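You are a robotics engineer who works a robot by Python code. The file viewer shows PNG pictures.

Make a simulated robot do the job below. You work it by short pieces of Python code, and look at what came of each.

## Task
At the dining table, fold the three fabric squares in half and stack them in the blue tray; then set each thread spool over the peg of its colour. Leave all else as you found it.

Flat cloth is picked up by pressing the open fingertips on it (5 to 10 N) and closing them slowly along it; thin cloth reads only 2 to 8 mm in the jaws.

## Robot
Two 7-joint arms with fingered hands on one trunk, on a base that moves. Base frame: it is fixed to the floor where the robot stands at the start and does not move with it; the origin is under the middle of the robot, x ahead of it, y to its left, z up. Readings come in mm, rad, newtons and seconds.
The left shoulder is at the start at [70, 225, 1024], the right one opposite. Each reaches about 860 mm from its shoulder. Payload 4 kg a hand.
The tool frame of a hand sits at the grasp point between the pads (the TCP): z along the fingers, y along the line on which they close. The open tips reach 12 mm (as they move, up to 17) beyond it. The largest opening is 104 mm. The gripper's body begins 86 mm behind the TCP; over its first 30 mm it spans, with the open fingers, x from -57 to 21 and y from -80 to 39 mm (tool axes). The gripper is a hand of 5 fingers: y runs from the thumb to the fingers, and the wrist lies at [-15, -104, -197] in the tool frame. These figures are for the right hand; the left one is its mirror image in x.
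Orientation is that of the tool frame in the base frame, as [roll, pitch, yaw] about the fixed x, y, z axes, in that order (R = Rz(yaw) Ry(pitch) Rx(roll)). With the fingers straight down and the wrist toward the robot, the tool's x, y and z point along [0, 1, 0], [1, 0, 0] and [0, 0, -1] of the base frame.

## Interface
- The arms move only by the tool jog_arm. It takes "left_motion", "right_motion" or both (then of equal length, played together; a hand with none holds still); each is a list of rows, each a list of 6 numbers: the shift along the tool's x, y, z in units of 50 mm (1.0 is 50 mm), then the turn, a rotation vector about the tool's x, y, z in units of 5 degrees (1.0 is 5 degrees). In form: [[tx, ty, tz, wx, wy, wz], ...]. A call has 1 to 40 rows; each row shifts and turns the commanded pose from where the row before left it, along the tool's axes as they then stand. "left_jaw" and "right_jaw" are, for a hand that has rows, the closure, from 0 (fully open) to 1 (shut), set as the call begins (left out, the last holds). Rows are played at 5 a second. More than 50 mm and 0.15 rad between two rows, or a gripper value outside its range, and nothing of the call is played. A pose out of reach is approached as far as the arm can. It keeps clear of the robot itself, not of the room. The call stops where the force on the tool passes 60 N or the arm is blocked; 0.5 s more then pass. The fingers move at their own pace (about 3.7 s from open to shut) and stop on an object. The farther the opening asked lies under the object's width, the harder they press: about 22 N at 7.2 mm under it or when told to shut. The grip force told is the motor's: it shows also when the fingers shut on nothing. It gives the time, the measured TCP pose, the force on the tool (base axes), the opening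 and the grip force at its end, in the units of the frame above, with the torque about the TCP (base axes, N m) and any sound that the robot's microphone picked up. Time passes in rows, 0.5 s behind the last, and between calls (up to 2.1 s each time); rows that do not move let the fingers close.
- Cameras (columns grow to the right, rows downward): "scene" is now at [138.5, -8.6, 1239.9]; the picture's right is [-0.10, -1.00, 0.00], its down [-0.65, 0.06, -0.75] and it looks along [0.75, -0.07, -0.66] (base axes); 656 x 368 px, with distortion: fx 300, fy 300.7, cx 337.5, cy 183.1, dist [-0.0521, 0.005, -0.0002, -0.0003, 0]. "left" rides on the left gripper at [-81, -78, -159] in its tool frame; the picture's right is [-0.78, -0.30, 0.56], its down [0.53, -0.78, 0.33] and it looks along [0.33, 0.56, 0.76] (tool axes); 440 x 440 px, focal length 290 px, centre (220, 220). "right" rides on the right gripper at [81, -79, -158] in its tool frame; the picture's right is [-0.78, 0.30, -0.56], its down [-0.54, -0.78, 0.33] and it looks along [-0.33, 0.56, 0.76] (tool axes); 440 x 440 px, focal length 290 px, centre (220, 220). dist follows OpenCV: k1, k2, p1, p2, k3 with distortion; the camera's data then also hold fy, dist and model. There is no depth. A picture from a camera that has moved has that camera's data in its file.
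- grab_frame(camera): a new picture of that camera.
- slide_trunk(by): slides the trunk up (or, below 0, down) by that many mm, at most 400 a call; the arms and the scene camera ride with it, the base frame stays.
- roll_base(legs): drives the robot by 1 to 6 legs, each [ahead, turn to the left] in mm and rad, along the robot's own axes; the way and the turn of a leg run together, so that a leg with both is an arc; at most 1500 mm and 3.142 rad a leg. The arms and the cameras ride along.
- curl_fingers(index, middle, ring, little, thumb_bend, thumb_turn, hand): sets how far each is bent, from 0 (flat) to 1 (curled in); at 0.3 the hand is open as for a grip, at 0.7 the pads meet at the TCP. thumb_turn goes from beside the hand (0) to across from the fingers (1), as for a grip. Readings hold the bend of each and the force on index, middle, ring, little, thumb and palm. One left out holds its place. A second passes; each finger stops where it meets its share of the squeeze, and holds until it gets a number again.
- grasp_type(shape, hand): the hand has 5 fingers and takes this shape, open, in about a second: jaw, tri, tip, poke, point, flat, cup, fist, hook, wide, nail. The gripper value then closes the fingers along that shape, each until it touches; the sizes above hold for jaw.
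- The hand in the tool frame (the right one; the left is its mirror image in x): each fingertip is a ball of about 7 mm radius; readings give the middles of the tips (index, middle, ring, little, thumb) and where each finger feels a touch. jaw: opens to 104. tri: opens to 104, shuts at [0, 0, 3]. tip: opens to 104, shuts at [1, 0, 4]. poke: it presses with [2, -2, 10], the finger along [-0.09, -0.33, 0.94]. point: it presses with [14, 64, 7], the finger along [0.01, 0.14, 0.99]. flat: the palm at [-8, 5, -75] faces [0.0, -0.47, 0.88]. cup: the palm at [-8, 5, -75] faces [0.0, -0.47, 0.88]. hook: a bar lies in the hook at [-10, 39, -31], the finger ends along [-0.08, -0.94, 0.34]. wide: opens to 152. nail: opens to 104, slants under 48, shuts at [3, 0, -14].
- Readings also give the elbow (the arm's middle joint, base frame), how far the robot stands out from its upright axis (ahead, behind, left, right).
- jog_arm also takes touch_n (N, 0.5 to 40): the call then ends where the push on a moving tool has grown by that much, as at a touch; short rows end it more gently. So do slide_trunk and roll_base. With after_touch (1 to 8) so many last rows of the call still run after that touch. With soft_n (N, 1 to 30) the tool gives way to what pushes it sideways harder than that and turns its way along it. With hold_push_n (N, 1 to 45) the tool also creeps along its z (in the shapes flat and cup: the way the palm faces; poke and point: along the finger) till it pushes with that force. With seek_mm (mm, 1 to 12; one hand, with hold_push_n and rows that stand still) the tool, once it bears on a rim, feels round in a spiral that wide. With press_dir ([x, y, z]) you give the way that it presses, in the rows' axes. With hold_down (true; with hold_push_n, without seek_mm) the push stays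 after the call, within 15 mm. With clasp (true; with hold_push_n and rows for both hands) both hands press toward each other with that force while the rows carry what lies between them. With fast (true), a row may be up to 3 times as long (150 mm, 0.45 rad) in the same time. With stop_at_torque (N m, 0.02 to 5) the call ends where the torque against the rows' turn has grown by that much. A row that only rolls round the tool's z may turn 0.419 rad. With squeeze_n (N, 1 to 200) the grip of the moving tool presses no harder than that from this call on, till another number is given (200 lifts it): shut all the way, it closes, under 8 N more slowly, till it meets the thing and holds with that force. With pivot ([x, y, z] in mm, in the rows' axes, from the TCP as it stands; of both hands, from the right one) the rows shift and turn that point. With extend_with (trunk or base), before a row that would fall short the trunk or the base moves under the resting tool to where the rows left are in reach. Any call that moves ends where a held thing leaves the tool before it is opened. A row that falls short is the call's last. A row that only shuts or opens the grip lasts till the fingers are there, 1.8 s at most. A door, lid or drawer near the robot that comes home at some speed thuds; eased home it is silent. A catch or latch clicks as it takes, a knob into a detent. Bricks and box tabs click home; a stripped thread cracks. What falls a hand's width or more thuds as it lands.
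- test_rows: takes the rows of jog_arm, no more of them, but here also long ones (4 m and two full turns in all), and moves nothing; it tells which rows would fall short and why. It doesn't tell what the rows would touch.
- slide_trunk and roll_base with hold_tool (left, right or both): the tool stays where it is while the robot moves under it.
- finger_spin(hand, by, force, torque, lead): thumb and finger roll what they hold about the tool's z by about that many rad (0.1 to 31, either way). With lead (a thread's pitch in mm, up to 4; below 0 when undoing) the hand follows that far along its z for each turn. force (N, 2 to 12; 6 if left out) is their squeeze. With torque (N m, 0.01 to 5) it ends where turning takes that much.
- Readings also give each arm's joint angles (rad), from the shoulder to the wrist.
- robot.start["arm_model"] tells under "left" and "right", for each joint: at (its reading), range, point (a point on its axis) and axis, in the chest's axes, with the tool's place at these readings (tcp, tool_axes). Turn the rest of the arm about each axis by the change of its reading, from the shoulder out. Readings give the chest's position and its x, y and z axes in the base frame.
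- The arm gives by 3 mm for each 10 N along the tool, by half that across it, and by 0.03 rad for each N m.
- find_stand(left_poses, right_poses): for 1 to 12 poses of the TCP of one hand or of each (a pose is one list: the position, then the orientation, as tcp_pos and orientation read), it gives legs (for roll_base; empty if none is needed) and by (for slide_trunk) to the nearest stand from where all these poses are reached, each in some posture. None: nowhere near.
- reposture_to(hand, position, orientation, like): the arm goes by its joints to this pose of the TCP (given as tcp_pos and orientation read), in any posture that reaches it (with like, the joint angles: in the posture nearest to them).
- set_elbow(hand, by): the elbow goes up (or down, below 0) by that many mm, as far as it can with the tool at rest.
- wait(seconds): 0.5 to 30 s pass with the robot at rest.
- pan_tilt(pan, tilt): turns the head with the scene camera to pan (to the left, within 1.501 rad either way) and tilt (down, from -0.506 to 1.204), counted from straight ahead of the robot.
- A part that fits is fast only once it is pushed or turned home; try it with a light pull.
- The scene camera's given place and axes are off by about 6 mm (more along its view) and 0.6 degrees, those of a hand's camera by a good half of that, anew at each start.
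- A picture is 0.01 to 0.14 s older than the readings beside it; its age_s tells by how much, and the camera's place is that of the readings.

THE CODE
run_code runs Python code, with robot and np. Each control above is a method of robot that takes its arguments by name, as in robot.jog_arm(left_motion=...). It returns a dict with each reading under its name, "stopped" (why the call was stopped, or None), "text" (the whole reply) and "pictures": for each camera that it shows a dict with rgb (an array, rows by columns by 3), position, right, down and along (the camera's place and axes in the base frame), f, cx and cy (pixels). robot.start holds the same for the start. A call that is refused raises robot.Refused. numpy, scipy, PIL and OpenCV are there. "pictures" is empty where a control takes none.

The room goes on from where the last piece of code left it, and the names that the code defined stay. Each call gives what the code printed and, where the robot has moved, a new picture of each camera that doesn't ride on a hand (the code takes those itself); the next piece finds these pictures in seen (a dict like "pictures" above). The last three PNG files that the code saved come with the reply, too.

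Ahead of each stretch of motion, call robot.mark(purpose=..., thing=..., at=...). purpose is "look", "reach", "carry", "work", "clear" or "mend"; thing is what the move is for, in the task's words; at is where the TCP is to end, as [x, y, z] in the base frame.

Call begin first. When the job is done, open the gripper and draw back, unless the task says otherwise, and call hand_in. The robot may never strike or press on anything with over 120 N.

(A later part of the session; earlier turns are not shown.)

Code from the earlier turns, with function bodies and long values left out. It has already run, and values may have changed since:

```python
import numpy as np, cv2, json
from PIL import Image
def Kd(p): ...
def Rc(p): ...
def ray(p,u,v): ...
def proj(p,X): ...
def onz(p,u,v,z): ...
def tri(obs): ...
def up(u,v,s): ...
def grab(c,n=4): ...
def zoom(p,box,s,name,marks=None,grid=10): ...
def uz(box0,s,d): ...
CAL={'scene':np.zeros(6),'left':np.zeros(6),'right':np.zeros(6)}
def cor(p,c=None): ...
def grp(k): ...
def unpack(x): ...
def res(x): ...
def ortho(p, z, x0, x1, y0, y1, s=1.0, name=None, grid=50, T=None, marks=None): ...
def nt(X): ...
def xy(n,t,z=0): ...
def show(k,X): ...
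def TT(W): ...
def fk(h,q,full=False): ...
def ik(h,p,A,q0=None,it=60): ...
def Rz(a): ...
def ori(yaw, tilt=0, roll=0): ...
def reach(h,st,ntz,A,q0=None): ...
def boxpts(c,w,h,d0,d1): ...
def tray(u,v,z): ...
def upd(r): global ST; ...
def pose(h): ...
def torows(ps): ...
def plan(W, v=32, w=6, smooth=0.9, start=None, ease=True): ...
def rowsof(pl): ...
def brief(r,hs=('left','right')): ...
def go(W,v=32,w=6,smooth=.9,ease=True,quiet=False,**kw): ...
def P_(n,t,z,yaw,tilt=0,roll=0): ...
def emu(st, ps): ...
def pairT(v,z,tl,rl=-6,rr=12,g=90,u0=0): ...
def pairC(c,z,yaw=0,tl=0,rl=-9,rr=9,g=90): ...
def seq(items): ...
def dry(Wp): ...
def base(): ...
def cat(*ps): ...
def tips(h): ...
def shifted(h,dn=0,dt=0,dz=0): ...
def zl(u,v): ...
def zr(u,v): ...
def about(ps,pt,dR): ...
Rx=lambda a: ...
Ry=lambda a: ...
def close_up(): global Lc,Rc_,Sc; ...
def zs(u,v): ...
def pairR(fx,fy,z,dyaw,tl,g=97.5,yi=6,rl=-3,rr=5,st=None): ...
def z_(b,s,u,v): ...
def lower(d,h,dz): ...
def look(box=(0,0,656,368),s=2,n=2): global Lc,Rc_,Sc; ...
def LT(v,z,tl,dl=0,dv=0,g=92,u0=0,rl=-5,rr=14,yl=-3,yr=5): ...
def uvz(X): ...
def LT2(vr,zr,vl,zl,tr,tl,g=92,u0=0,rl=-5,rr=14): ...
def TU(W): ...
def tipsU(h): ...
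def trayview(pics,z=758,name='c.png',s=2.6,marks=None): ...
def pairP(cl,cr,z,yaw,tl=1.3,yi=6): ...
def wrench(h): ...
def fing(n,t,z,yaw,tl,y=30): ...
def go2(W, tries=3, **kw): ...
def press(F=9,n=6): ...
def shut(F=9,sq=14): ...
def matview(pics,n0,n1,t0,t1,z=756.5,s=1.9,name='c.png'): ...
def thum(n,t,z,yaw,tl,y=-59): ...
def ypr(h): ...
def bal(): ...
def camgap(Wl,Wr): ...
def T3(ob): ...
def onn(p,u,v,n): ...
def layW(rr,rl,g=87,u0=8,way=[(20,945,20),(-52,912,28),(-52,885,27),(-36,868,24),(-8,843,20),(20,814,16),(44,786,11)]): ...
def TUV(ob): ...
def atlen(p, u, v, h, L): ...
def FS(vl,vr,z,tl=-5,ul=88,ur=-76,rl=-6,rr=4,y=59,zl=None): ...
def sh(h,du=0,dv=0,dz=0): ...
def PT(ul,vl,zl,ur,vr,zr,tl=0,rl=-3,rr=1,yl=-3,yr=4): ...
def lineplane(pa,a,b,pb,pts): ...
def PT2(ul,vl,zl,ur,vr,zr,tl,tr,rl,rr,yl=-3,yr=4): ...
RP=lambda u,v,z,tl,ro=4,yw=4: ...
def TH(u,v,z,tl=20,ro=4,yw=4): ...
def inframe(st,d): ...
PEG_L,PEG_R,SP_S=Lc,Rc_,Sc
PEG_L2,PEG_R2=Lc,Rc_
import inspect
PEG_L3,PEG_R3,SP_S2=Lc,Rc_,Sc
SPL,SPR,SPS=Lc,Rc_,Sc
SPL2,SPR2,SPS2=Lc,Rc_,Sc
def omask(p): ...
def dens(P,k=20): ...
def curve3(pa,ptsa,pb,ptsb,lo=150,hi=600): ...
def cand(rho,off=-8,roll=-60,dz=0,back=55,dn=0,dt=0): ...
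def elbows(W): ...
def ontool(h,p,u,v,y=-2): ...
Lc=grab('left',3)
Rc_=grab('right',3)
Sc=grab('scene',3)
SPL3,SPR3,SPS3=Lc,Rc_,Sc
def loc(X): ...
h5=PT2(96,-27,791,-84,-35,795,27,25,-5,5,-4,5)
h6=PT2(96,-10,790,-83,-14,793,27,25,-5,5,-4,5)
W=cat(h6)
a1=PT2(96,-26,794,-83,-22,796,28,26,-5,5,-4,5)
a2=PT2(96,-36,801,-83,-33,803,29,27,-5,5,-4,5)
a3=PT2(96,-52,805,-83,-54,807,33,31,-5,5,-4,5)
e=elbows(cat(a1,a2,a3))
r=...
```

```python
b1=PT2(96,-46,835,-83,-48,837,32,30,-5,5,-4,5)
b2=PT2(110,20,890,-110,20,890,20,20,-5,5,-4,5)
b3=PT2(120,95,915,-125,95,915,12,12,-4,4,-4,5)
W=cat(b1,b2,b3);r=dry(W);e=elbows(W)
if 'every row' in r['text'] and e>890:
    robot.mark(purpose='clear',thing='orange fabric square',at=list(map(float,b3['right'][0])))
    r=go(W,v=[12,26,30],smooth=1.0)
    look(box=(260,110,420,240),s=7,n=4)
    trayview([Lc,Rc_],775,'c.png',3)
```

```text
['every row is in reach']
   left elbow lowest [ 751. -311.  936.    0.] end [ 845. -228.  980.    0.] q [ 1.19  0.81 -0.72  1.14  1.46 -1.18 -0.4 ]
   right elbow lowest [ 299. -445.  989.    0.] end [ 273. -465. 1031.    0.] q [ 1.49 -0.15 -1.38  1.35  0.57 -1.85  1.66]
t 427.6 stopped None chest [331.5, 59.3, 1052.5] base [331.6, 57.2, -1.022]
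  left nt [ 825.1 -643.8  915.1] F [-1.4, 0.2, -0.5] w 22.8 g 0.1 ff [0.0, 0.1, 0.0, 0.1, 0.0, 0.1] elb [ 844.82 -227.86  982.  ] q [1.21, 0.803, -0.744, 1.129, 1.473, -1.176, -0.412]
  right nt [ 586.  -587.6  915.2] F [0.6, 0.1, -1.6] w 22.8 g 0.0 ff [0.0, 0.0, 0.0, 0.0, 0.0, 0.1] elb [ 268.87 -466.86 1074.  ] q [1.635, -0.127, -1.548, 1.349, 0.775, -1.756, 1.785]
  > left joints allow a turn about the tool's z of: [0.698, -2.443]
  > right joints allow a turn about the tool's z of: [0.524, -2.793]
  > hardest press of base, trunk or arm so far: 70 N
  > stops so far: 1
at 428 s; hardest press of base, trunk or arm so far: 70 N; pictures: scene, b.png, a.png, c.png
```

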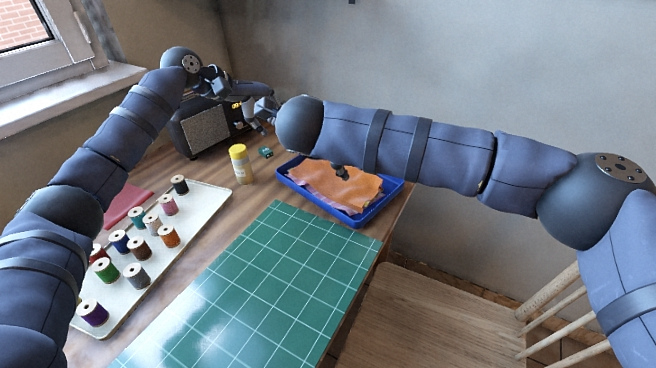

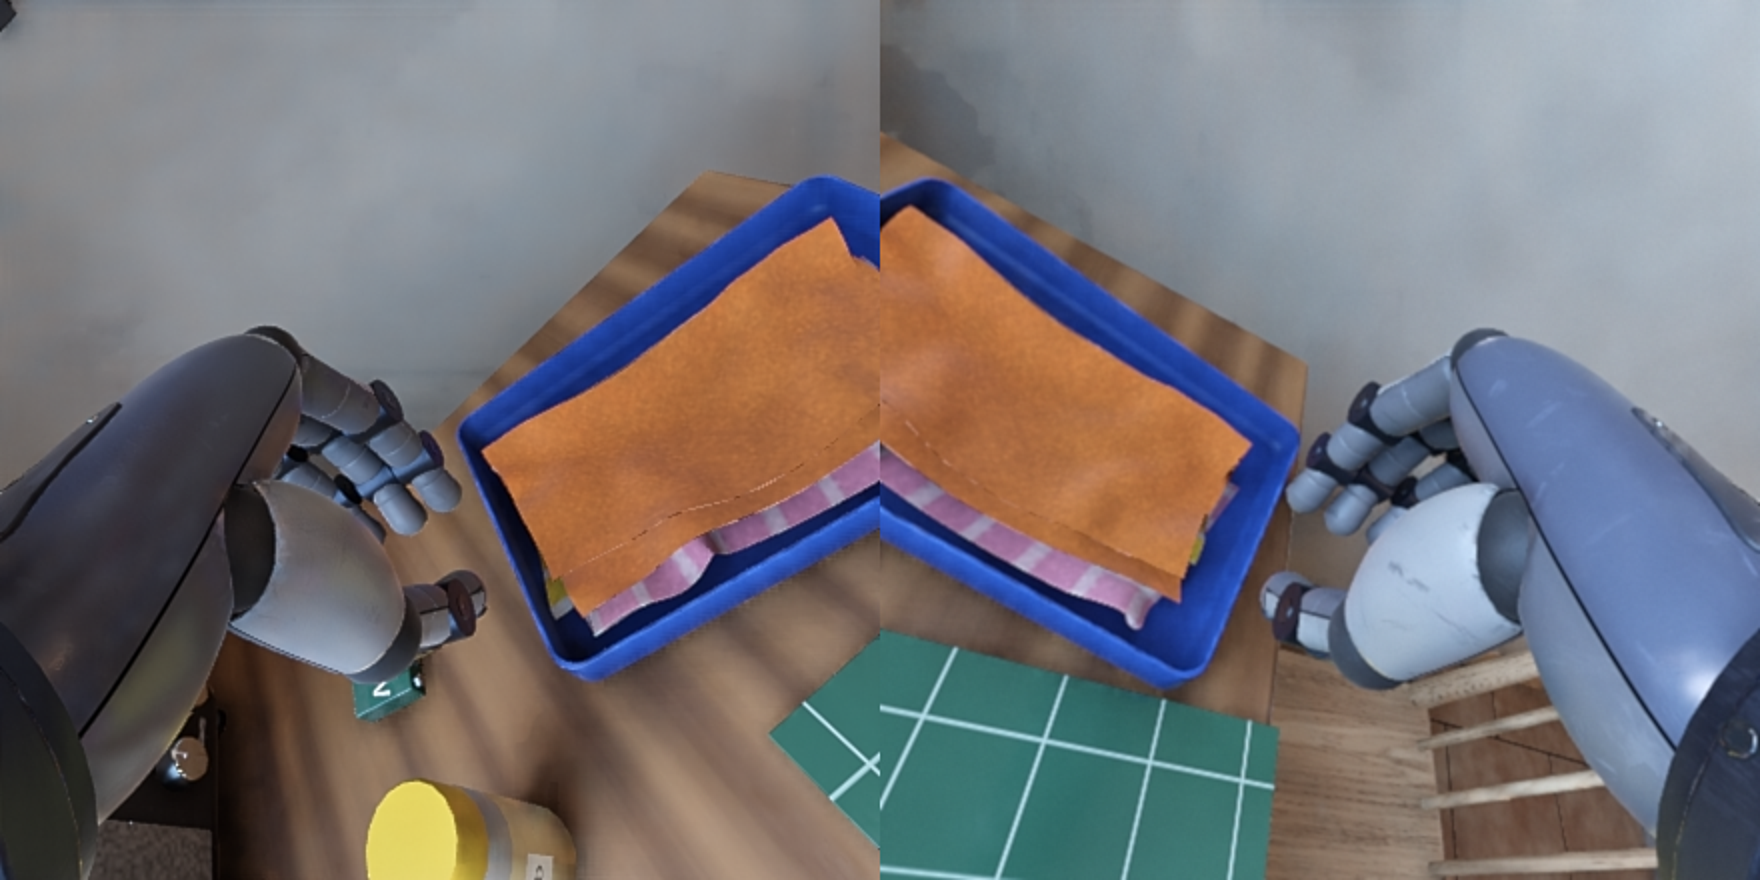

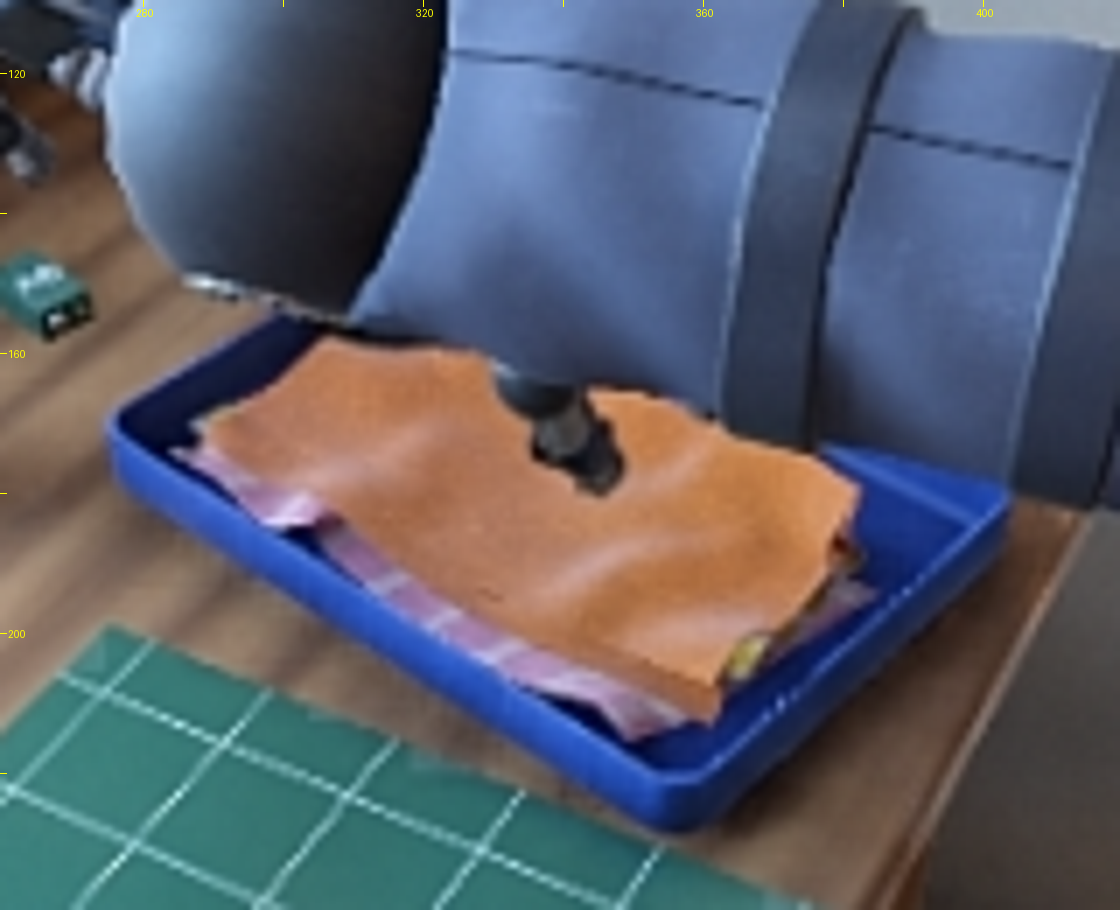

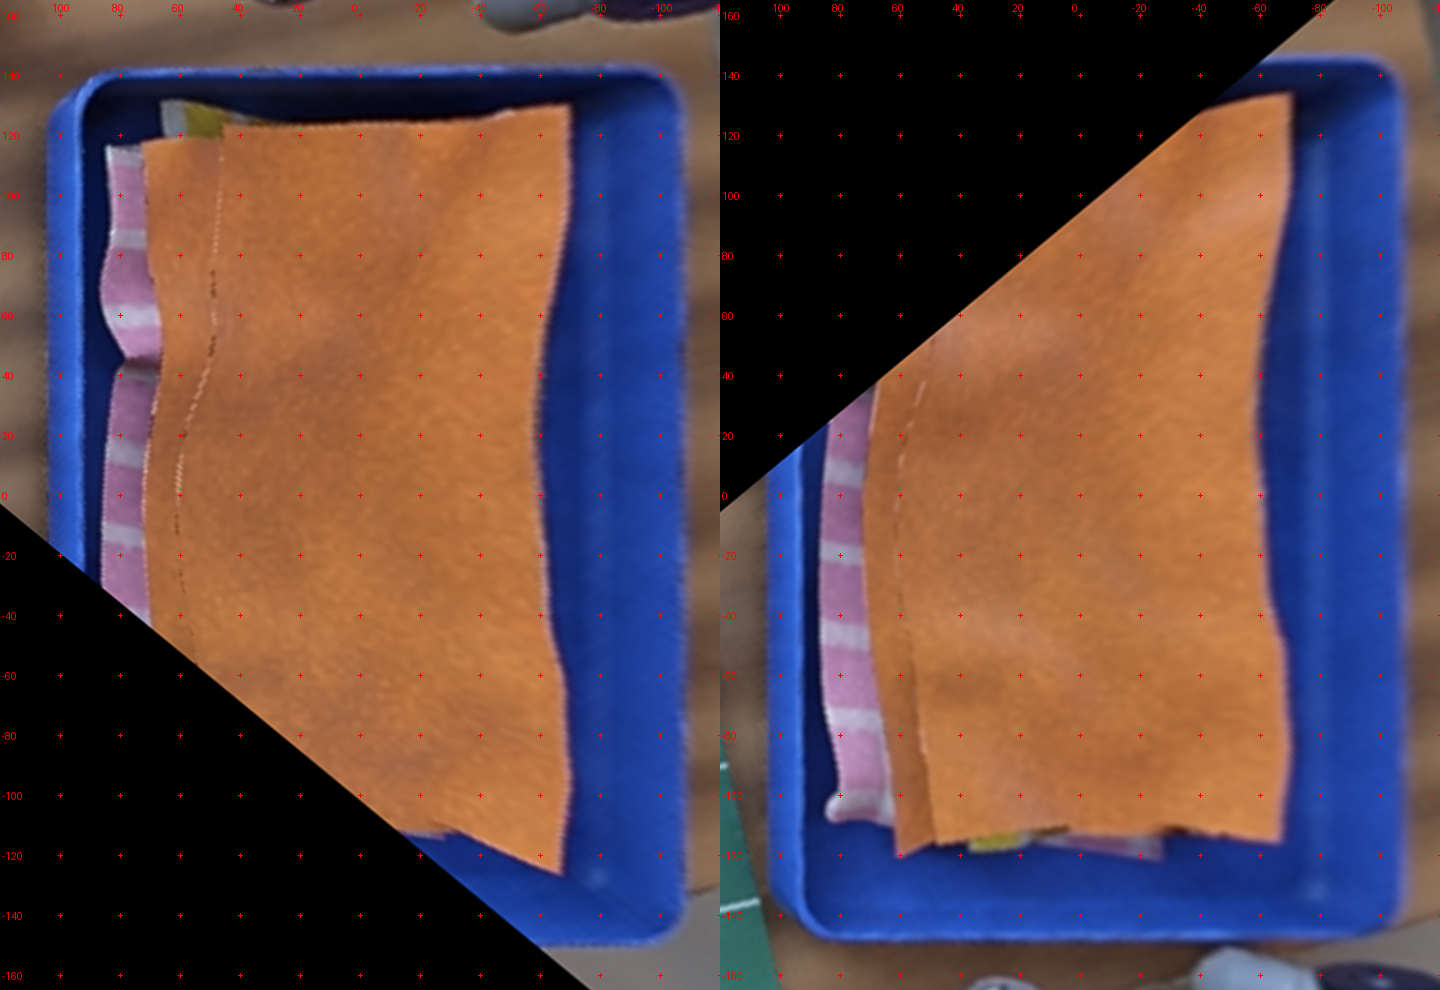

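```python
L_,R_,S_=cor(Lc),cor(Rc_),cor(Sc)
STK_L,STK_R,STK_S=Lc,Rc_,Sc
for nm,ob in dict(FR=[(L_,416,108.5),(R_,185.5,222)],FR3=[(L_,416,108.5),(R_,185.5,222),(S_,382,180)],FL=[(L_,241,226),(R_,15,103)],NRb=[(R_,150,301),(S_,361,213)],NRt=[(R_,152,288),(S_,362,207)],NLb=[(L_,291,309),(S_,288,174)]).items():
    print(nm,TUV(ob),tri(ob)[1])
zoom(Rc_,(100,180,220,330),7,'a.png',grid=10)
zoom(Lc,(220,190,360,345),7,'b.png',grid=10)
zoom(Sc,(340,160,410,225),14,'c.png',grid=10)
```

```text
FR [-111.7  -43.3  797.5] [0.1, 0.1]
FR3 [-111.6  -42.3  797. ] [0.9, 1.2, 2.1]
FL [128.2 -61.7 781.2] [0.7, 0.7]
NRb [-123.6   54.6  762.6] [0.5, 0.5]
NRt [-117.5   43.9  770.1] [0.4, 0.4]
NLb [121.9  65.8 757.3] [0.9, 0.9]
at 428 s; hardest press of base, trunk or arm so far: 70 N; pictures: a.png, b.png, c.png
```

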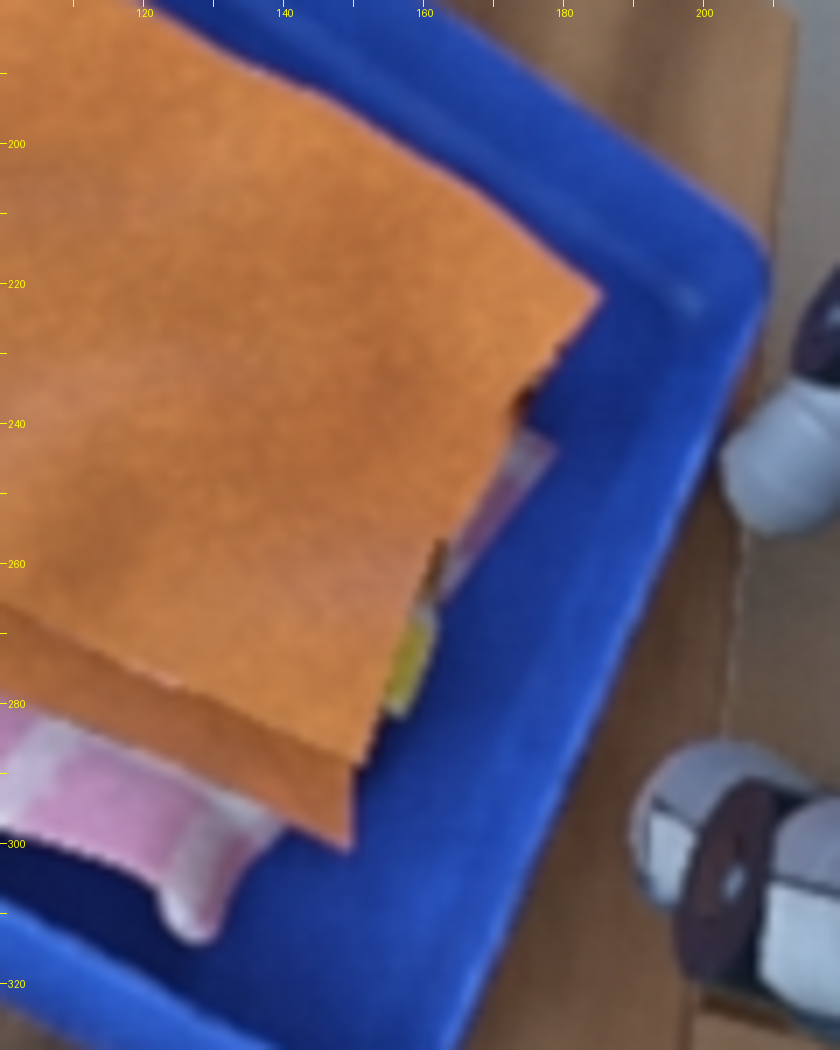

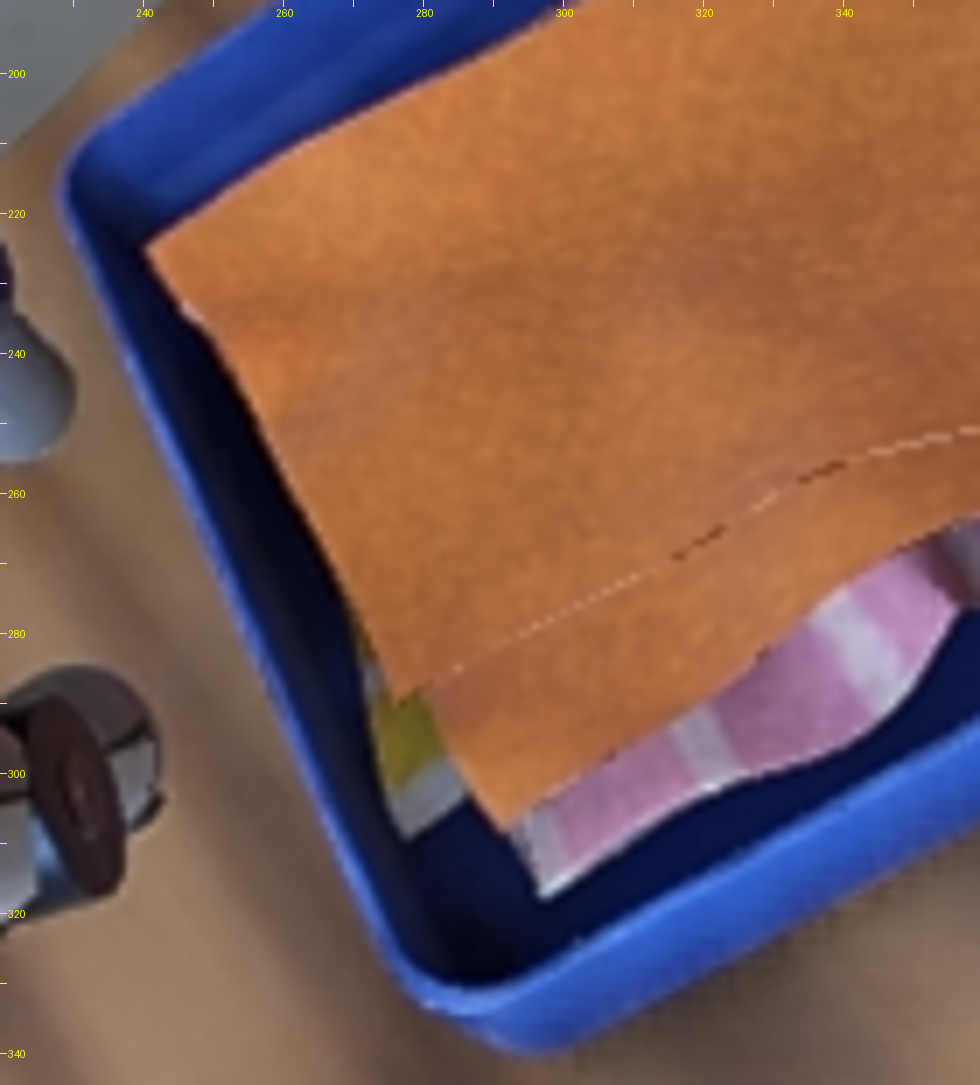

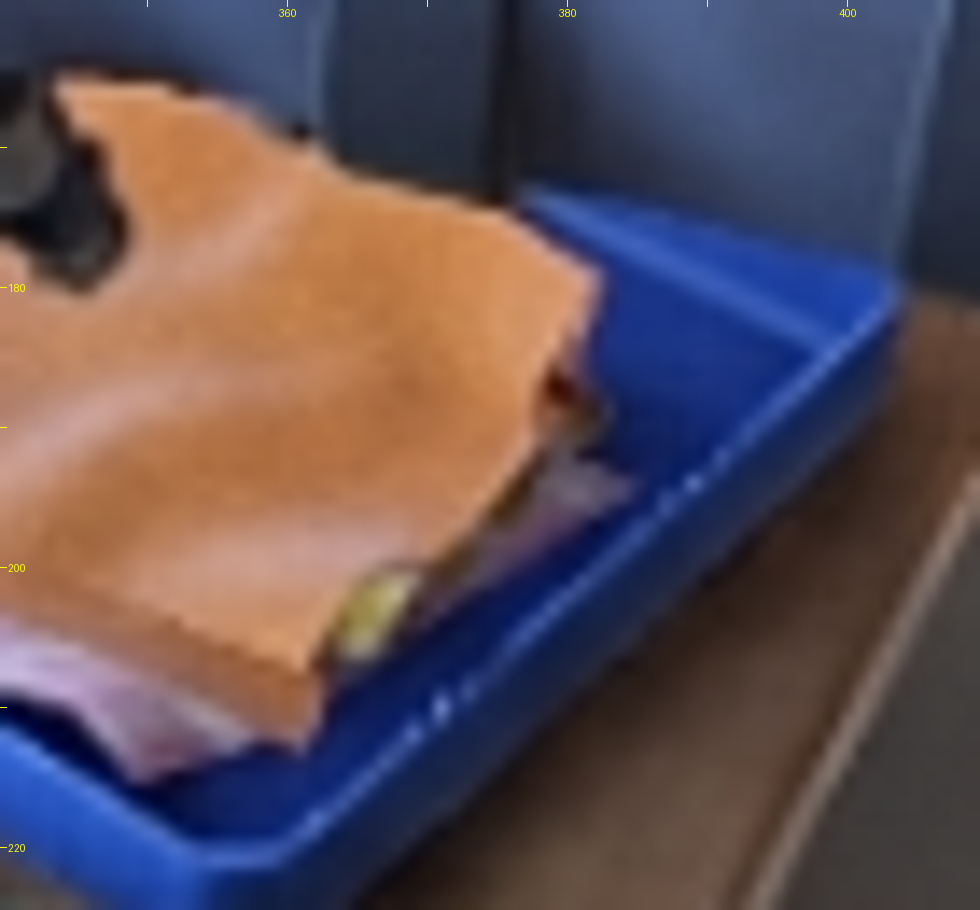

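```python
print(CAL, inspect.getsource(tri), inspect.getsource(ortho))
SP0=dict(black=(1130.5,-147),green=(976,65),grey=(920,22),orange=(977,-62),pink=(1077,-98),purple=(895,105),red=(1028.5,70),white=(1035.5,-49),yellow=(963,139))
SP0={k:nt(np.r_[v,799])[:2] for k,v in SP0.items()};SP0.update(brown=np.array([944,-305.]),blue=np.array([993,-297.]),teal=np.array([1022,-361.]))
mk=np.array([np.r_[v,799] for v in SP0.values()])
ims=[np.array(ortho(p,799,840,1080,-530,-120,2.2,None,T=TT,grid=50,marks=mk)) for p in(SPL3,SPL,SPR2,SPS2)]
Image.fromarray(np.vstack([np.hstack(ims[:2]),np.hstack(ims[2:])])).save('c.png')
```

```text
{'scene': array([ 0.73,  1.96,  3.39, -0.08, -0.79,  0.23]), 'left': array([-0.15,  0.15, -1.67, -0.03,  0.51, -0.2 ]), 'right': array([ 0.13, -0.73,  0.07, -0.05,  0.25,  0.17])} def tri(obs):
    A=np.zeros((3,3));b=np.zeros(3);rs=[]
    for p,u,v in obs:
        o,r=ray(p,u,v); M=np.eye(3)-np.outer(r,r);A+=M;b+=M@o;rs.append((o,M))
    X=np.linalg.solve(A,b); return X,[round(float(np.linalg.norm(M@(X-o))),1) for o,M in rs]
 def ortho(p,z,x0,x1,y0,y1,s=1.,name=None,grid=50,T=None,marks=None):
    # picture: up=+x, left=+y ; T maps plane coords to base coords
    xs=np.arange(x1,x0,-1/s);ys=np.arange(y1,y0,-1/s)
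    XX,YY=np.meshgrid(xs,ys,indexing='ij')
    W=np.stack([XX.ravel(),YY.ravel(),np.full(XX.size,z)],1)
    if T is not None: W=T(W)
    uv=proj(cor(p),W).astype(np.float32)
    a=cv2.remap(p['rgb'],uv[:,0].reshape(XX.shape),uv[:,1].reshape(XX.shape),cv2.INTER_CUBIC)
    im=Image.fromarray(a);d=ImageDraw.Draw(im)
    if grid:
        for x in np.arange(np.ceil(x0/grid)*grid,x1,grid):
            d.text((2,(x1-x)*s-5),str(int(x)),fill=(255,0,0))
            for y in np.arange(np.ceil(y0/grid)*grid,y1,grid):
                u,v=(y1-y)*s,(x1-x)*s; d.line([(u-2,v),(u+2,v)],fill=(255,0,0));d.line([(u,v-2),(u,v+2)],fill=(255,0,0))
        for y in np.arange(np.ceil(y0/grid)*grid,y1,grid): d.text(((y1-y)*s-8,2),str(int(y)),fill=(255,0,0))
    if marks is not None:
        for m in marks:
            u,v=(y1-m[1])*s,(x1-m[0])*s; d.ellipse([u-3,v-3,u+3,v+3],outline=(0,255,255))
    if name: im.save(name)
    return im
at 428 s; hardest press of base, trunk or arm so far: 70 N; pictures: c.png
```

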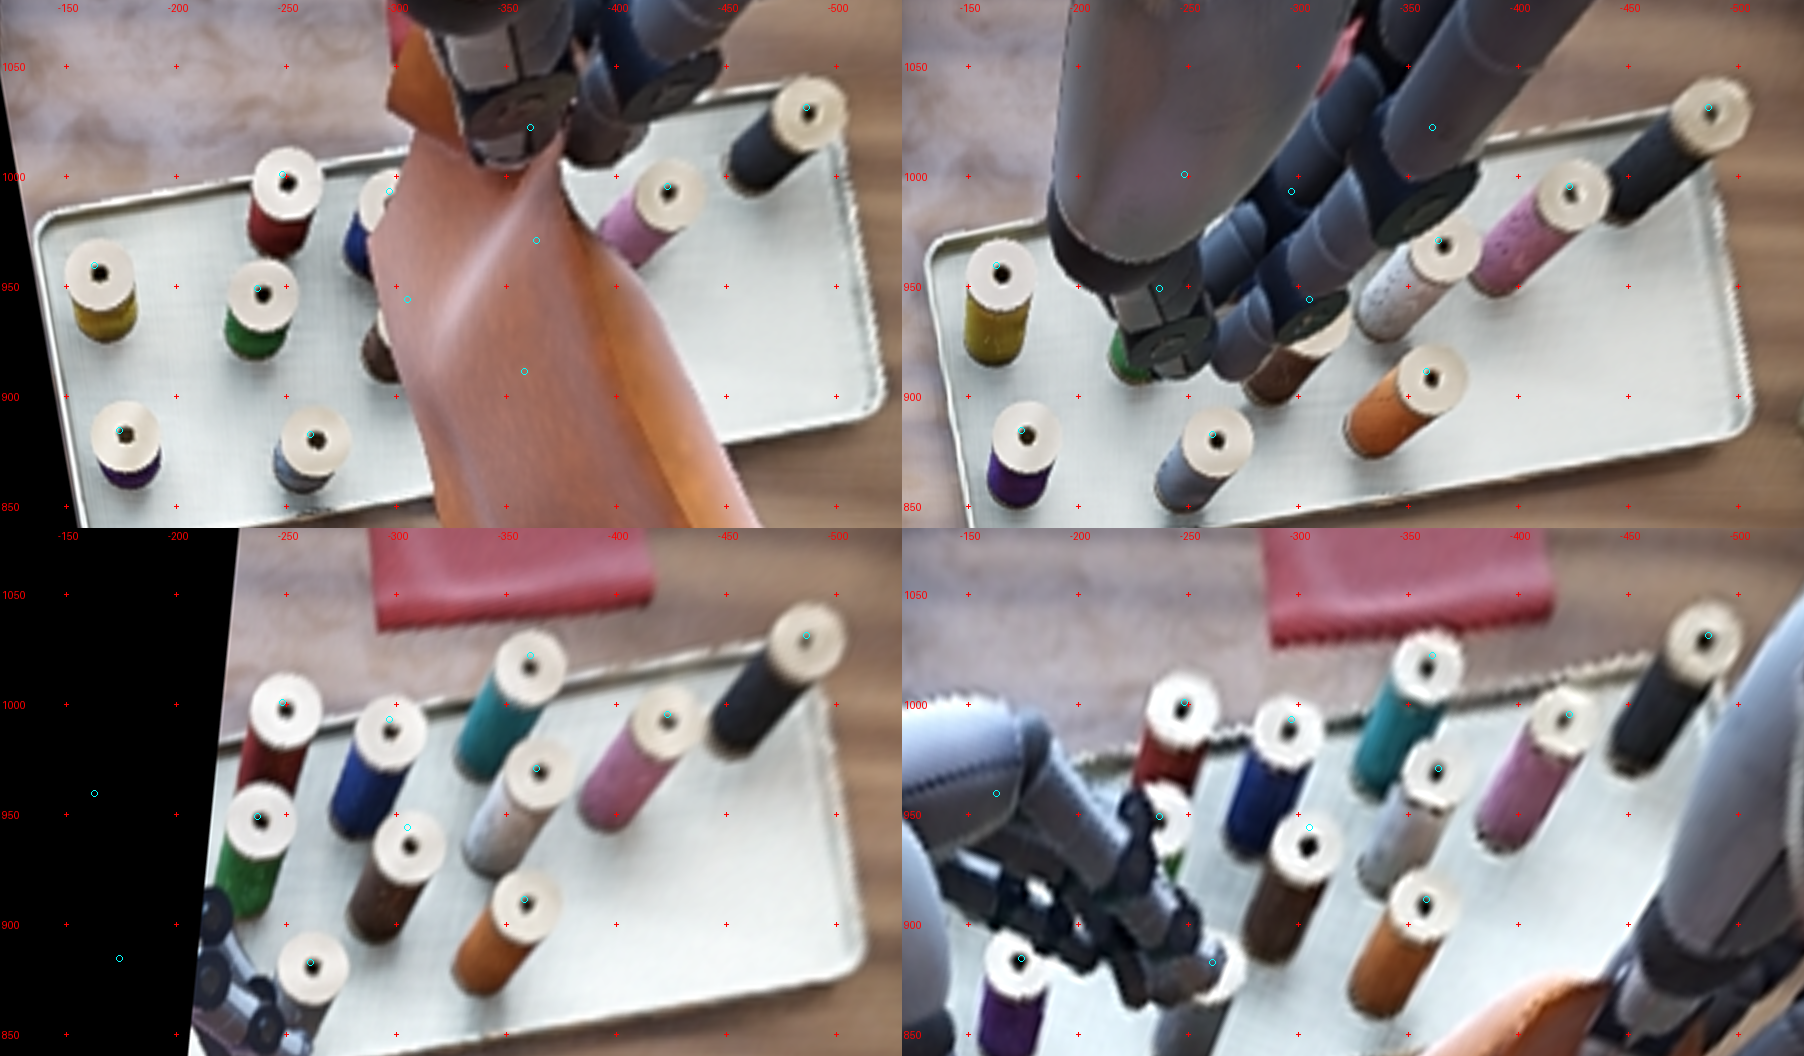

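```python
def patch(p,X,z,r=22,s=4,ax=None):
    # ortho patch round table point X on plane z; returns image and a function from (row,col) to nt
    k=np.arange(-r*s,r*s+1)/s;N,T_=np.meshgrid(X[0]-k,X[1]-k,indexing='ij')
    uv=proj(p,TT(np.stack([N.ravel(),T_.ravel(),np.full(N.size,z)],1))).astype(np.float32)
    H,Wd=p['rgb'].shape[:2];ok=((uv[:,0]>=0)&(uv[:,0]<=Wd-1)&(uv[:,1]>=0)&(uv[:,1]<=H-1)).reshape(N.shape)
    a=cv2.remap(p['rgb'].astype(np.float32),uv[:,0].reshape(N.shape),uv[:,1].reshape(N.shape),cv2.INTER_CUBIC)
    return a,ok,N,T_
def hole(p,X,z,sr=7):
    # p corrected; dark hole in the light top face
    X=np.array(X[:2],float)
    for it,(rr,) in enumerate([(sr+4,),(6.5,),(6.5,)]):
        a,ok,N,T_=patch(p,X,z,16);gy=a.mean(2);d=np.hypot(N-X[0],T_-X[1])
        if not ok[d<10].all(): return None
        if it==0:
            sm=cv2.GaussianBlur(gy,(0,0),8)-cv2.GaussianBlur(gy,(0,0),24);sm[d>sr]=1e9;i=np.unravel_index(sm.argmin(),sm.shape);X=np.array([N[i],T_[i]]);continue
        ring=gy[(d>7)&(d<11)];hi=np.median(ring);lo=np.percentile(gy[d<3],30)
        w=np.clip((hi*.5+lo*.5-gy)/((hi-lo)*.25)+.5,0,1)*(d<rr)
        if w.sum()<50: return None
        X=np.array([(w*N).sum(),(w*T_).sum()])/w.sum()
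    q=np.percentile(ring,3)/hi
    if hi<130 or lo>.55*hi or q<.72: return None
    return X,2*np.sqrt(w.sum()/16/np.pi)
PICS=[cor(p) for p in(SPL,SPR,SPS,SPL2,SPR2,SPS2,SPL3,SPR3,SPS3,SP_S2,STK_S)]
SP={}
for k,v in SP0.items():
    v=v+np.array([-3,-1.5]) if k not in('brown','blue','teal') else v+np.array([-6,-1])
    ob=[];txt=[]
    for i,p in enumerate(PICS):
        h=hole(p,v,799)
        if h: uv=proj(p,xy(*h[0],799))[0];ob.append((p,*uv));txt.append(f'{i}:{h[0][0]:.1f},{h[0][1]:.1f},d{h[1]:.1f}')
    X,res=tri(ob);SP[k]=nt(X);print(k,nt(X).round(1),res,'\n    ',' '.join(txt))
```

```text
black [1028.5 -487.2  798.1] [0.9, 1.2, 0.7, 1.9, 0.8, 0.8, 1.5] 
     0:1028.3,-487.5,d6.5 1:1027.8,-487.9,d7.3 3:1026.8,-484.5,d7.4 5:1028.4,-484.8,d8.4 6:1028.5,-487.5,d6.7 7:1027.3,-487.3,d7.0 10:1025.1,-485.0,d7.8
green [ 950.  -238.2  794.8] [1.4, 1.1, 2.5, 1.7, 1.4, 1.3] 
     2:946.7,-236.1,d7.9 4:946.9,-238.4,d7.1 6:946.3,-239.5,d7.2 8:948.0,-236.3,d7.6 9:945.3,-234.5,d7.2 10:943.4,-238.4,d7.4
grey [ 881.8 -262.3  796.3] [2.0, 1.4, 2.0, 0.6, 2.2, 2.0, 2.4, 1.0] 
     0:879.7,-263.1,d6.8 1:879.7,-262.8,d7.4 2:880.8,-259.9,d7.7 4:880.5,-262.0,d6.9 6:880.0,-263.9,d7.8 8:880.9,-259.8,d7.0 9:878.9,-258.1,d7.1 10:877.5,-261.8,d7.4
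orange [ 908.8 -359.7  797.8] [1.6, 1.2, 0.6, 1.0, 1.7, 2.3, 1.1] 
     0:908.0,-360.7,d6.7 1:907.8,-360.3,d6.8 3:907.6,-358.8,d7.1 4:909.1,-359.5,d6.7 5:908.3,-357.4,d7.6 9:906.6,-355.8,d7.4 10:906.0,-359.5,d7.4
pink [ 992.9 -424.1  797.5] [0.9, 0.8, 0.6, 0.5, 2.9, 0.5, 0.7, 1.2] 
     0:991.7,-423.8,d6.5 1:991.3,-423.8,d6.8 3:990.6,-421.2,d6.9 4:992.0,-423.4,d7.4 5:992.6,-420.6,d7.2 6:992.5,-423.8,d6.8 7:991.7,-424.1,d6.9 10:989.0,-422.7,d7.4
purple [ 884.7 -175.3  795.3] [2.1, 2.1, 2.1, 1.7, 1.7, 1.1] 
     0:882.0,-176.8,d7.7 2:882.8,-173.0,d7.4 6:882.4,-177.1,d7.6 8:883.6,-173.9,d7.5 9:881.4,-172.1,d7.8 10:879.6,-176.0,d7.4
red [ 998.4 -249.   797.4] [1.3, 1.3, 1.5, 2.2, 1.2, 2.1] 
     3:995.8,-248.8,d6.9 4:997.4,-249.9,d7.0 5:997.6,-247.2,d7.5 6:996.8,-250.8,d7.3 8:997.7,-247.6,d8.0 9:995.7,-245.7,d7.6
white [ 970.3 -365.7  796.6] [1.8, 0.9, 0.9, 2.0, 1.9, 1.4] 
     1:967.8,-366.1,d6.8 3:968.1,-364.0,d6.6 4:968.9,-365.4,d7.1 5:968.8,-362.8,d7.3 9:966.8,-361.4,d7.5 10:965.1,-364.7,d7.0
yellow [ 958.5 -163.3  795.8] [2.3, 1.3, 2.0, 1.5, 1.5] 
     0:955.4,-165.2,d7.7 2:955.9,-161.8,d7.3 6:955.8,-165.1,d7.4 8:956.9,-161.9,d7.7 9:954.8,-160.6,d8.0
brown [ 940.4 -307.7  793. ] [2.4, 1.1, 1.0, 1.0, 1.6, 0.8, 0.8] 
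     1:934.2,-307.1,d6.9 2:935.5,-304.7,d8.5 4:935.5,-306.3,d7.0 5:935.3,-304.6,d8.5 8:935.4,-303.9,d7.6 9:933.4,-302.5,d7.4 10:932.4,-306.3,d7.6
blue [ 989.1 -297.   796.7] [1.0, 1.6, 1.2, 1.1, 1.0, 1.5, 1.7] 
     2:987.8,-295.8,d7.9 3:985.8,-296.1,d6.6 4:987.4,-297.4,d6.9 5:987.9,-295.7,d7.9 8:988.0,-295.6,d7.7 9:985.3,-293.7,d7.6 10:983.9,-297.0,d7.0
teal [1018.1 -360.9  796.8] [1.7, 0.9, 1.0, 1.5, 2.1, 1.1] 
     1:1015.5,-361.4,d6.7 3:1015.6,-359.4,d7.2 4:1016.8,-360.8,d7.1 5:1016.5,-358.5,d7.7 9:1014.9,-356.6,d7.4 10:1013.4,-359.9,d7.5
at 428 s; hardest press of base, trunk or arm so far: 70 N; pictures: none, as the robot has not moved
```

```python
far=['red','orange','yellow','green','teal','blue'];near=['purple','pink','brown','grey','black','white']
b5=nt(np.array([923.6,271.8,767]))[:2];g3=nt(np.array([879.6,375.7,767]))[:2];w5=nt(np.array([867,248,767.]))[:2];step=(g3-b5)/2
PG0={k:b5+step*(5-i) for i,k in enumerate(far)};PG0.update({k:w5+step*(5-i) for i,k in enumerate(near)})
mk=np.array([np.r_[v,767] for v in PG0.values()])
ims=[np.array(ortho(p,767,840,1010,-70,310,2.4,None,T=TT,grid=50,marks=mk)) for p in(PEG_L,PEG_R,PEG_L3,PEG_R3,SPS,SPS3)]
Image.fromarray(np.vstack([np.hstack(ims[:2]),np.hstack(ims[2:4]),np.hstack(ims[4:])])).save('c.png')
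print({k:v.round(1) for k,v in PG0.items()})
```

```text
{'red': array([937.3, 256.7]), 'orange': array([942.4, 200.5]), 'yellow': array([947.4, 144.3]), 'green': array([952.4,  88.1]), 'teal': array([957.4,  31.9]), 'blue': array([962.5, -24.3]), 'purple': array([876.2, 251.3]), 'pink': array([881.2, 195.1]), 'brown': array([886.2, 139. ]), 'grey': array([891.2,  82.8]), 'black': array([896.3,  26.6]), 'white': array([901.3, -29.6])}
at 428 s; hardest press of base, trunk or arm so far: 70 N; pictures: c.png
```

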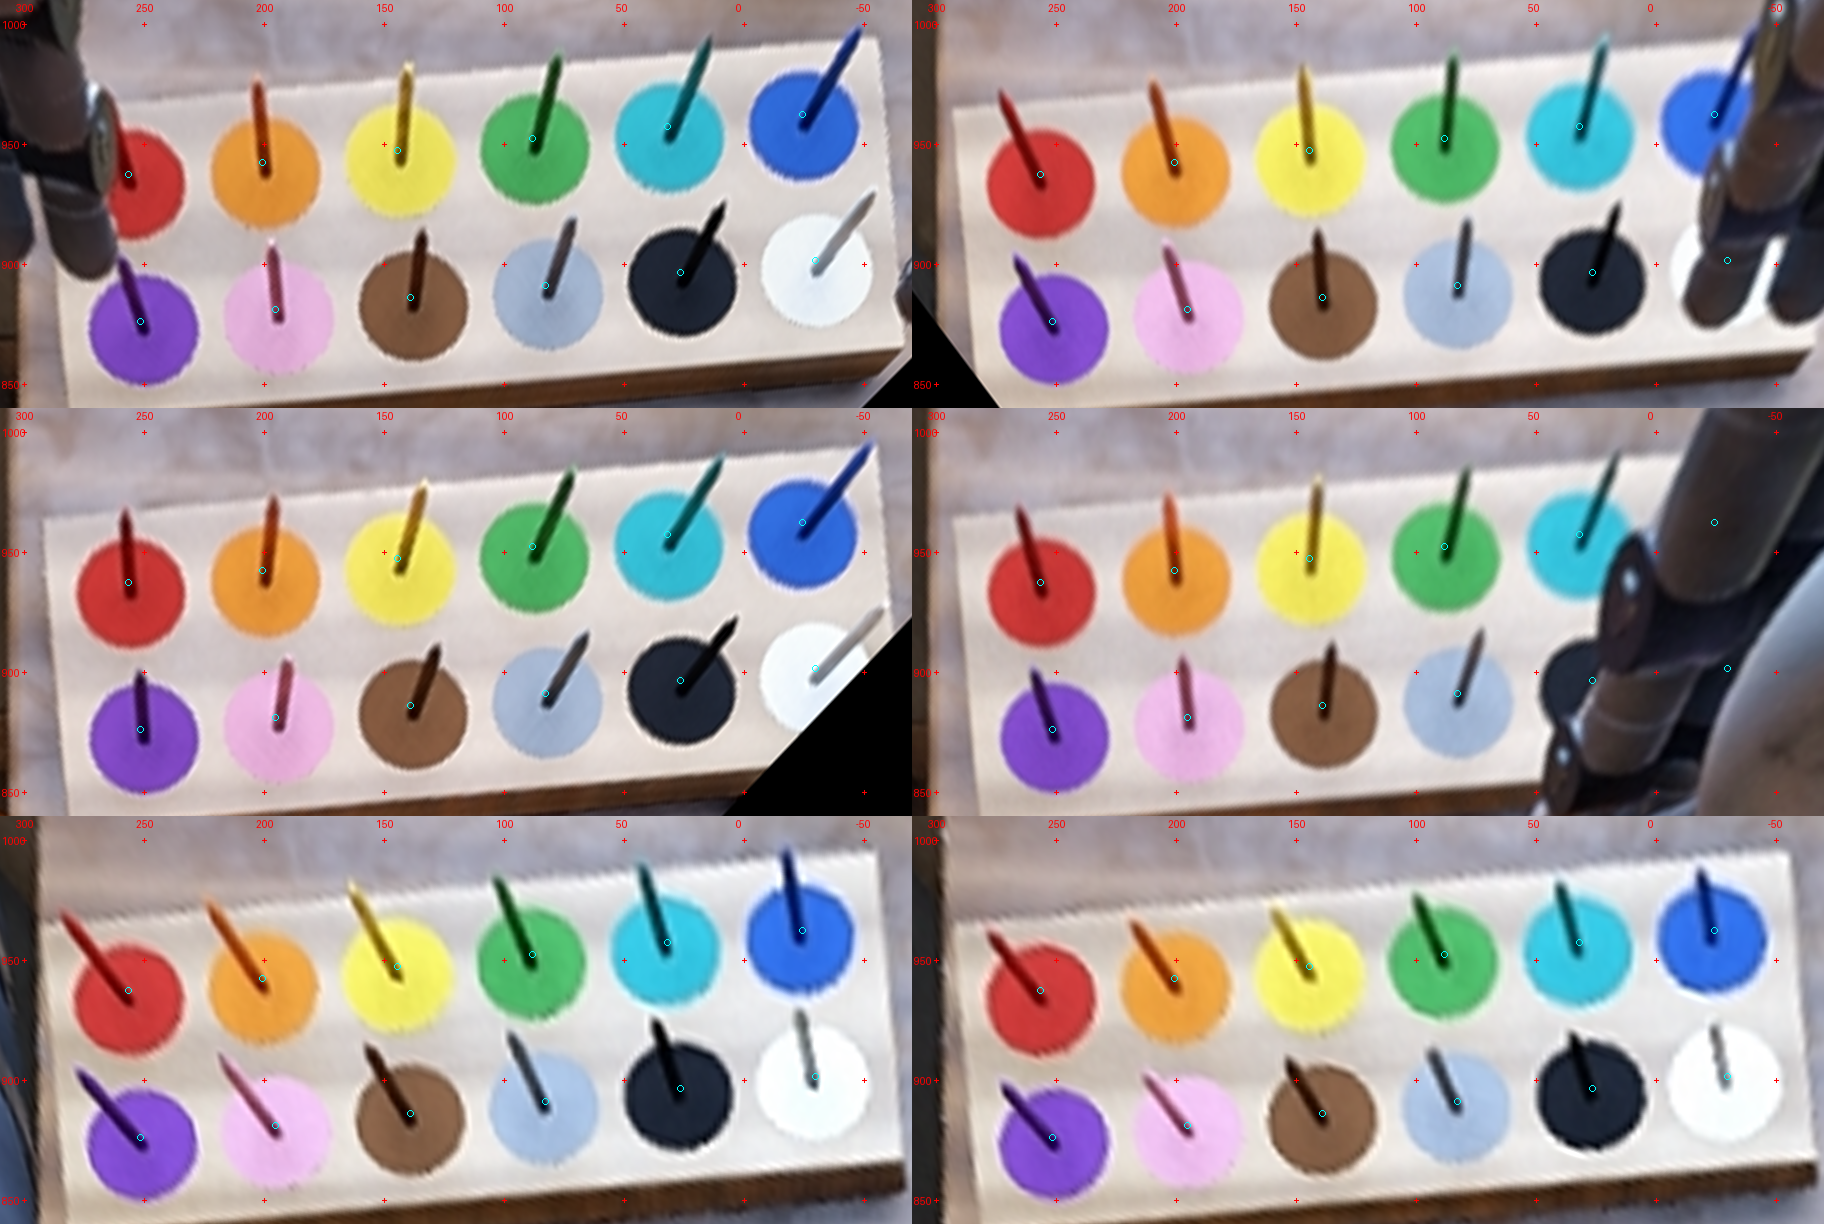

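```python
from scipy.ndimage import map_coordinates, gaussian_filter1d
from scipy.optimize import least_squares
def disc(p,X,z,R0=22.5,tol=6):
    X=np.array(X[:2],float)
    for it in range(2):
        a,ok,N,T_=patch(p,X,z,32,3);c0=32*3;pts=[]
        rr=np.arange(R0-tol,R0+tol,.2)
        an=np.radians(np.arange(0,360,5))
        smp=lambda r,t:np.stack([map_coordinates(a[...,c],[c0-3*r*np.cos(t),c0-3*r*np.sin(t)],order=1) for c in range(3)],-1)
        cin=np.median(smp(np.full(72,12.),an),0);cout=np.median(smp(np.full(72,R0+4.5),an),0);dv=cout-cin
        if np.linalg.norm(dv)<25: return None
        for t in an:
            if not ok[int(c0-3*(R0+tol)*np.cos(t)),int(c0-3*(R0+tol)*np.sin(t))]: continue
            pr=smp(rr,np.full(len(rr),t));f=(pr-cin)@dv/(dv@dv)
            if np.linalg.norm(pr[0]-cin)>.35*np.linalg.norm(dv)+10 or np.linalg.norm(pr[-1]-cout)>.35*np.linalg.norm(dv)+12: continue
            gq=gaussian_filter1d(f,3,order=1);i=gq[3:-3].argmax()+3
            w=np.clip(gq[max(0,i-8):i+9]-.4*gq[i],0,None);r=(w*rr[max(0,i-8):i+9]).sum()/w.sum()
            pts.append(X+r*np.array([np.cos(t),np.sin(t)]))
        if len(pts)<36: return None
        pts=np.array(pts);s=least_squares(lambda x:np.hypot(*(pts-x[:2]).T)-x[2],np.r_[X,R0],loss='cauchy',f_scale=.3);X=s.x[:2];tol=4
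    return X,s.x[2],len(pts),np.median(np.abs(s.fun))
PP=[cor(p) for p in(PEG_L,PEG_R,PEG_L2,PEG_R2,PEG_L3,PEG_R3,SPS,SPS3,SP_S2)]
PG={}
for k,v in PG0.items():
    ob=[];txt=[]
    for i,p in enumerate(PP):
        h=disc(p,v+np.array([-3.5,-.5]),767)
        if h and h[3]<.4: uv=proj(p,xy(*h[0],767))[0];ob.append((p,*uv));txt.append(f'{i}:{h[0][0]:.1f},{h[0][1]:.1f},r{h[1]:.1f}')
    if len(ob)>1: X,res=tri(ob);PG[k]=nt(X);print(k,nt(X).round(1),res,'\n    ',' '.join(txt))
    else: print(k,txt)
```

```text
red [931.8 255.4 768.5] [0.1, 0.3, 0.5, 0.3, 0.3, 0.1, 0.3] 
     0:933.1,255.8,r22.8 1:933.4,256.4,r22.6 2:935.8,255.7,r23.0 4:932.7,255.6,r22.6 5:933.1,256.1,r22.5 6:933.3,256.4,r22.8 7:933.4,256.3,r22.8
orange [936.6 199.5 768.6] [0.1, 0.4, 0.6, 0.3, 0.4, 0.1, 0.4] 
     0:938.1,199.5,r22.9 1:938.3,200.3,r22.7 2:940.5,199.1,r23.1 4:937.7,199.4,r22.8 5:937.9,199.9,r22.6 6:938.2,200.5,r22.9 7:938.4,200.2,r22.9
yellow [940.7 143.6 768.9] [0.2, 0.5, 0.9, 0.3, 0.4, 0.4] 
     0:942.6,143.3,r22.5 1:943.2,144.2,r22.4 2:944.3,142.5,r22.9 3:946.1,143.6,r22.9 4:942.1,143.5,r22.5 5:942.7,143.9,r22.4
green [946.5  87.9 768.7] [0.4, 0.3, 0.4, 0.4, 0.4, 0.2, 0.8] 
     0:947.9,87.3,r22.9 1:948.2,88.1,r22.7 3:951.2,87.0,r23.1 4:947.6,87.5,r22.8 5:947.7,87.8,r22.6 6:948.5,88.7,r22.8 7:948.9,88.7,r22.8
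teal [950.8  32.5 769.1] [0.4, 0.1, 0.7, 0.3, 0.3, 0.7, 0.8, 1.6] 
     0:952.8,31.3,r22.7 1:953.0,31.8,r22.3 3:955.9,30.4,r22.6 4:952.5,31.5,r22.6 5:952.6,31.9,r22.0 6:953.7,32.8,r22.7 7:953.4,32.7,r22.7 8:952.5,34.2,r22.7
blue [956.  -23.3 769. ] [0.5, 0.2, 0.9, 0.5, 0.7, 0.8, 1.4] 
     0:957.6,-24.7,r22.7 1:958.1,-23.9,r22.2 3:961.0,-26.3,r22.8 4:957.5,-24.3,r22.7 6:958.8,-23.3,r22.7 7:958.7,-23.1,r22.7 8:957.6,-22.0,r22.7
purple [871.9 250.  768.3] [0.3, 0.4, 0.5, 0.4, 0.4, 0.2, 0.6] 
     0:872.6,250.3,r22.9 1:872.9,250.9,r22.8 2:874.5,250.1,r23.1 4:872.3,250.1,r22.8 5:872.7,250.7,r22.7 6:873.2,250.9,r22.8 7:873.4,250.8,r22.8
pink [876.5 194.  768.7] [0.7, 0.6, 0.8, 0.3, 0.4, 0.6] 
     0:877.6,193.5,r23.3 1:878.3,194.9,r23.1 2:879.0,193.4,r23.4 4:877.5,194.1,r23.0 5:877.6,194.5,r23.1 6:878.7,195.6,r23.3
brown [881.6 138.2 768.6] [0.3, 0.5, 0.9, 0.1, 0.4, 0.4, 0.4, 0.7] 
     0:882.6,137.9,r22.8 1:882.8,138.8,r22.7 2:884.0,137.0,r23.1 3:884.9,138.2,r23.0 4:882.3,138.0,r22.8 5:882.5,138.5,r22.6 6:883.5,139.2,r22.9 7:883.5,139.2,r22.8
grey [886.   82.9 769. ] [0.6, 0.1, 0.6, 0.2, 0.2, 0.6, 0.9, 1.6] 
     0:887.5,81.8,r23.1 1:887.8,82.7,r23.0 3:889.7,81.7,r23.4 4:887.3,82.1,r23.1 5:887.4,82.5,r22.9 6:888.4,83.5,r23.1 7:888.5,83.3,r22.8 8:887.1,84.7,r23.1
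black [891.1  27.1 768.9] [0.5, 0.1, 0.7, 0.3, 0.6, 1.0, 1.6] 
     0:892.5,25.8,r22.6 1:892.6,26.7,r22.2 3:894.6,25.2,r22.5 4:892.2,26.2,r22.5 6:893.4,27.4,r22.7 7:893.6,27.3,r22.8 8:892.3,28.7,r22.6
white [896.1 -28.6 769.2] [0.4, 0.9, 0.4, 0.8, 0.9, 1.5] 
     0:897.6,-30.2,r23.2 3:900.1,-31.5,r23.7 4:897.4,-29.8,r23.3 6:899.0,-28.5,r23.5 7:898.7,-28.5,r23.7 8:897.5,-27.3,r23.7
at 428 s; hardest press of base, trunk or arm so far: 70 N; pictures: none, as the robot has not moved
```

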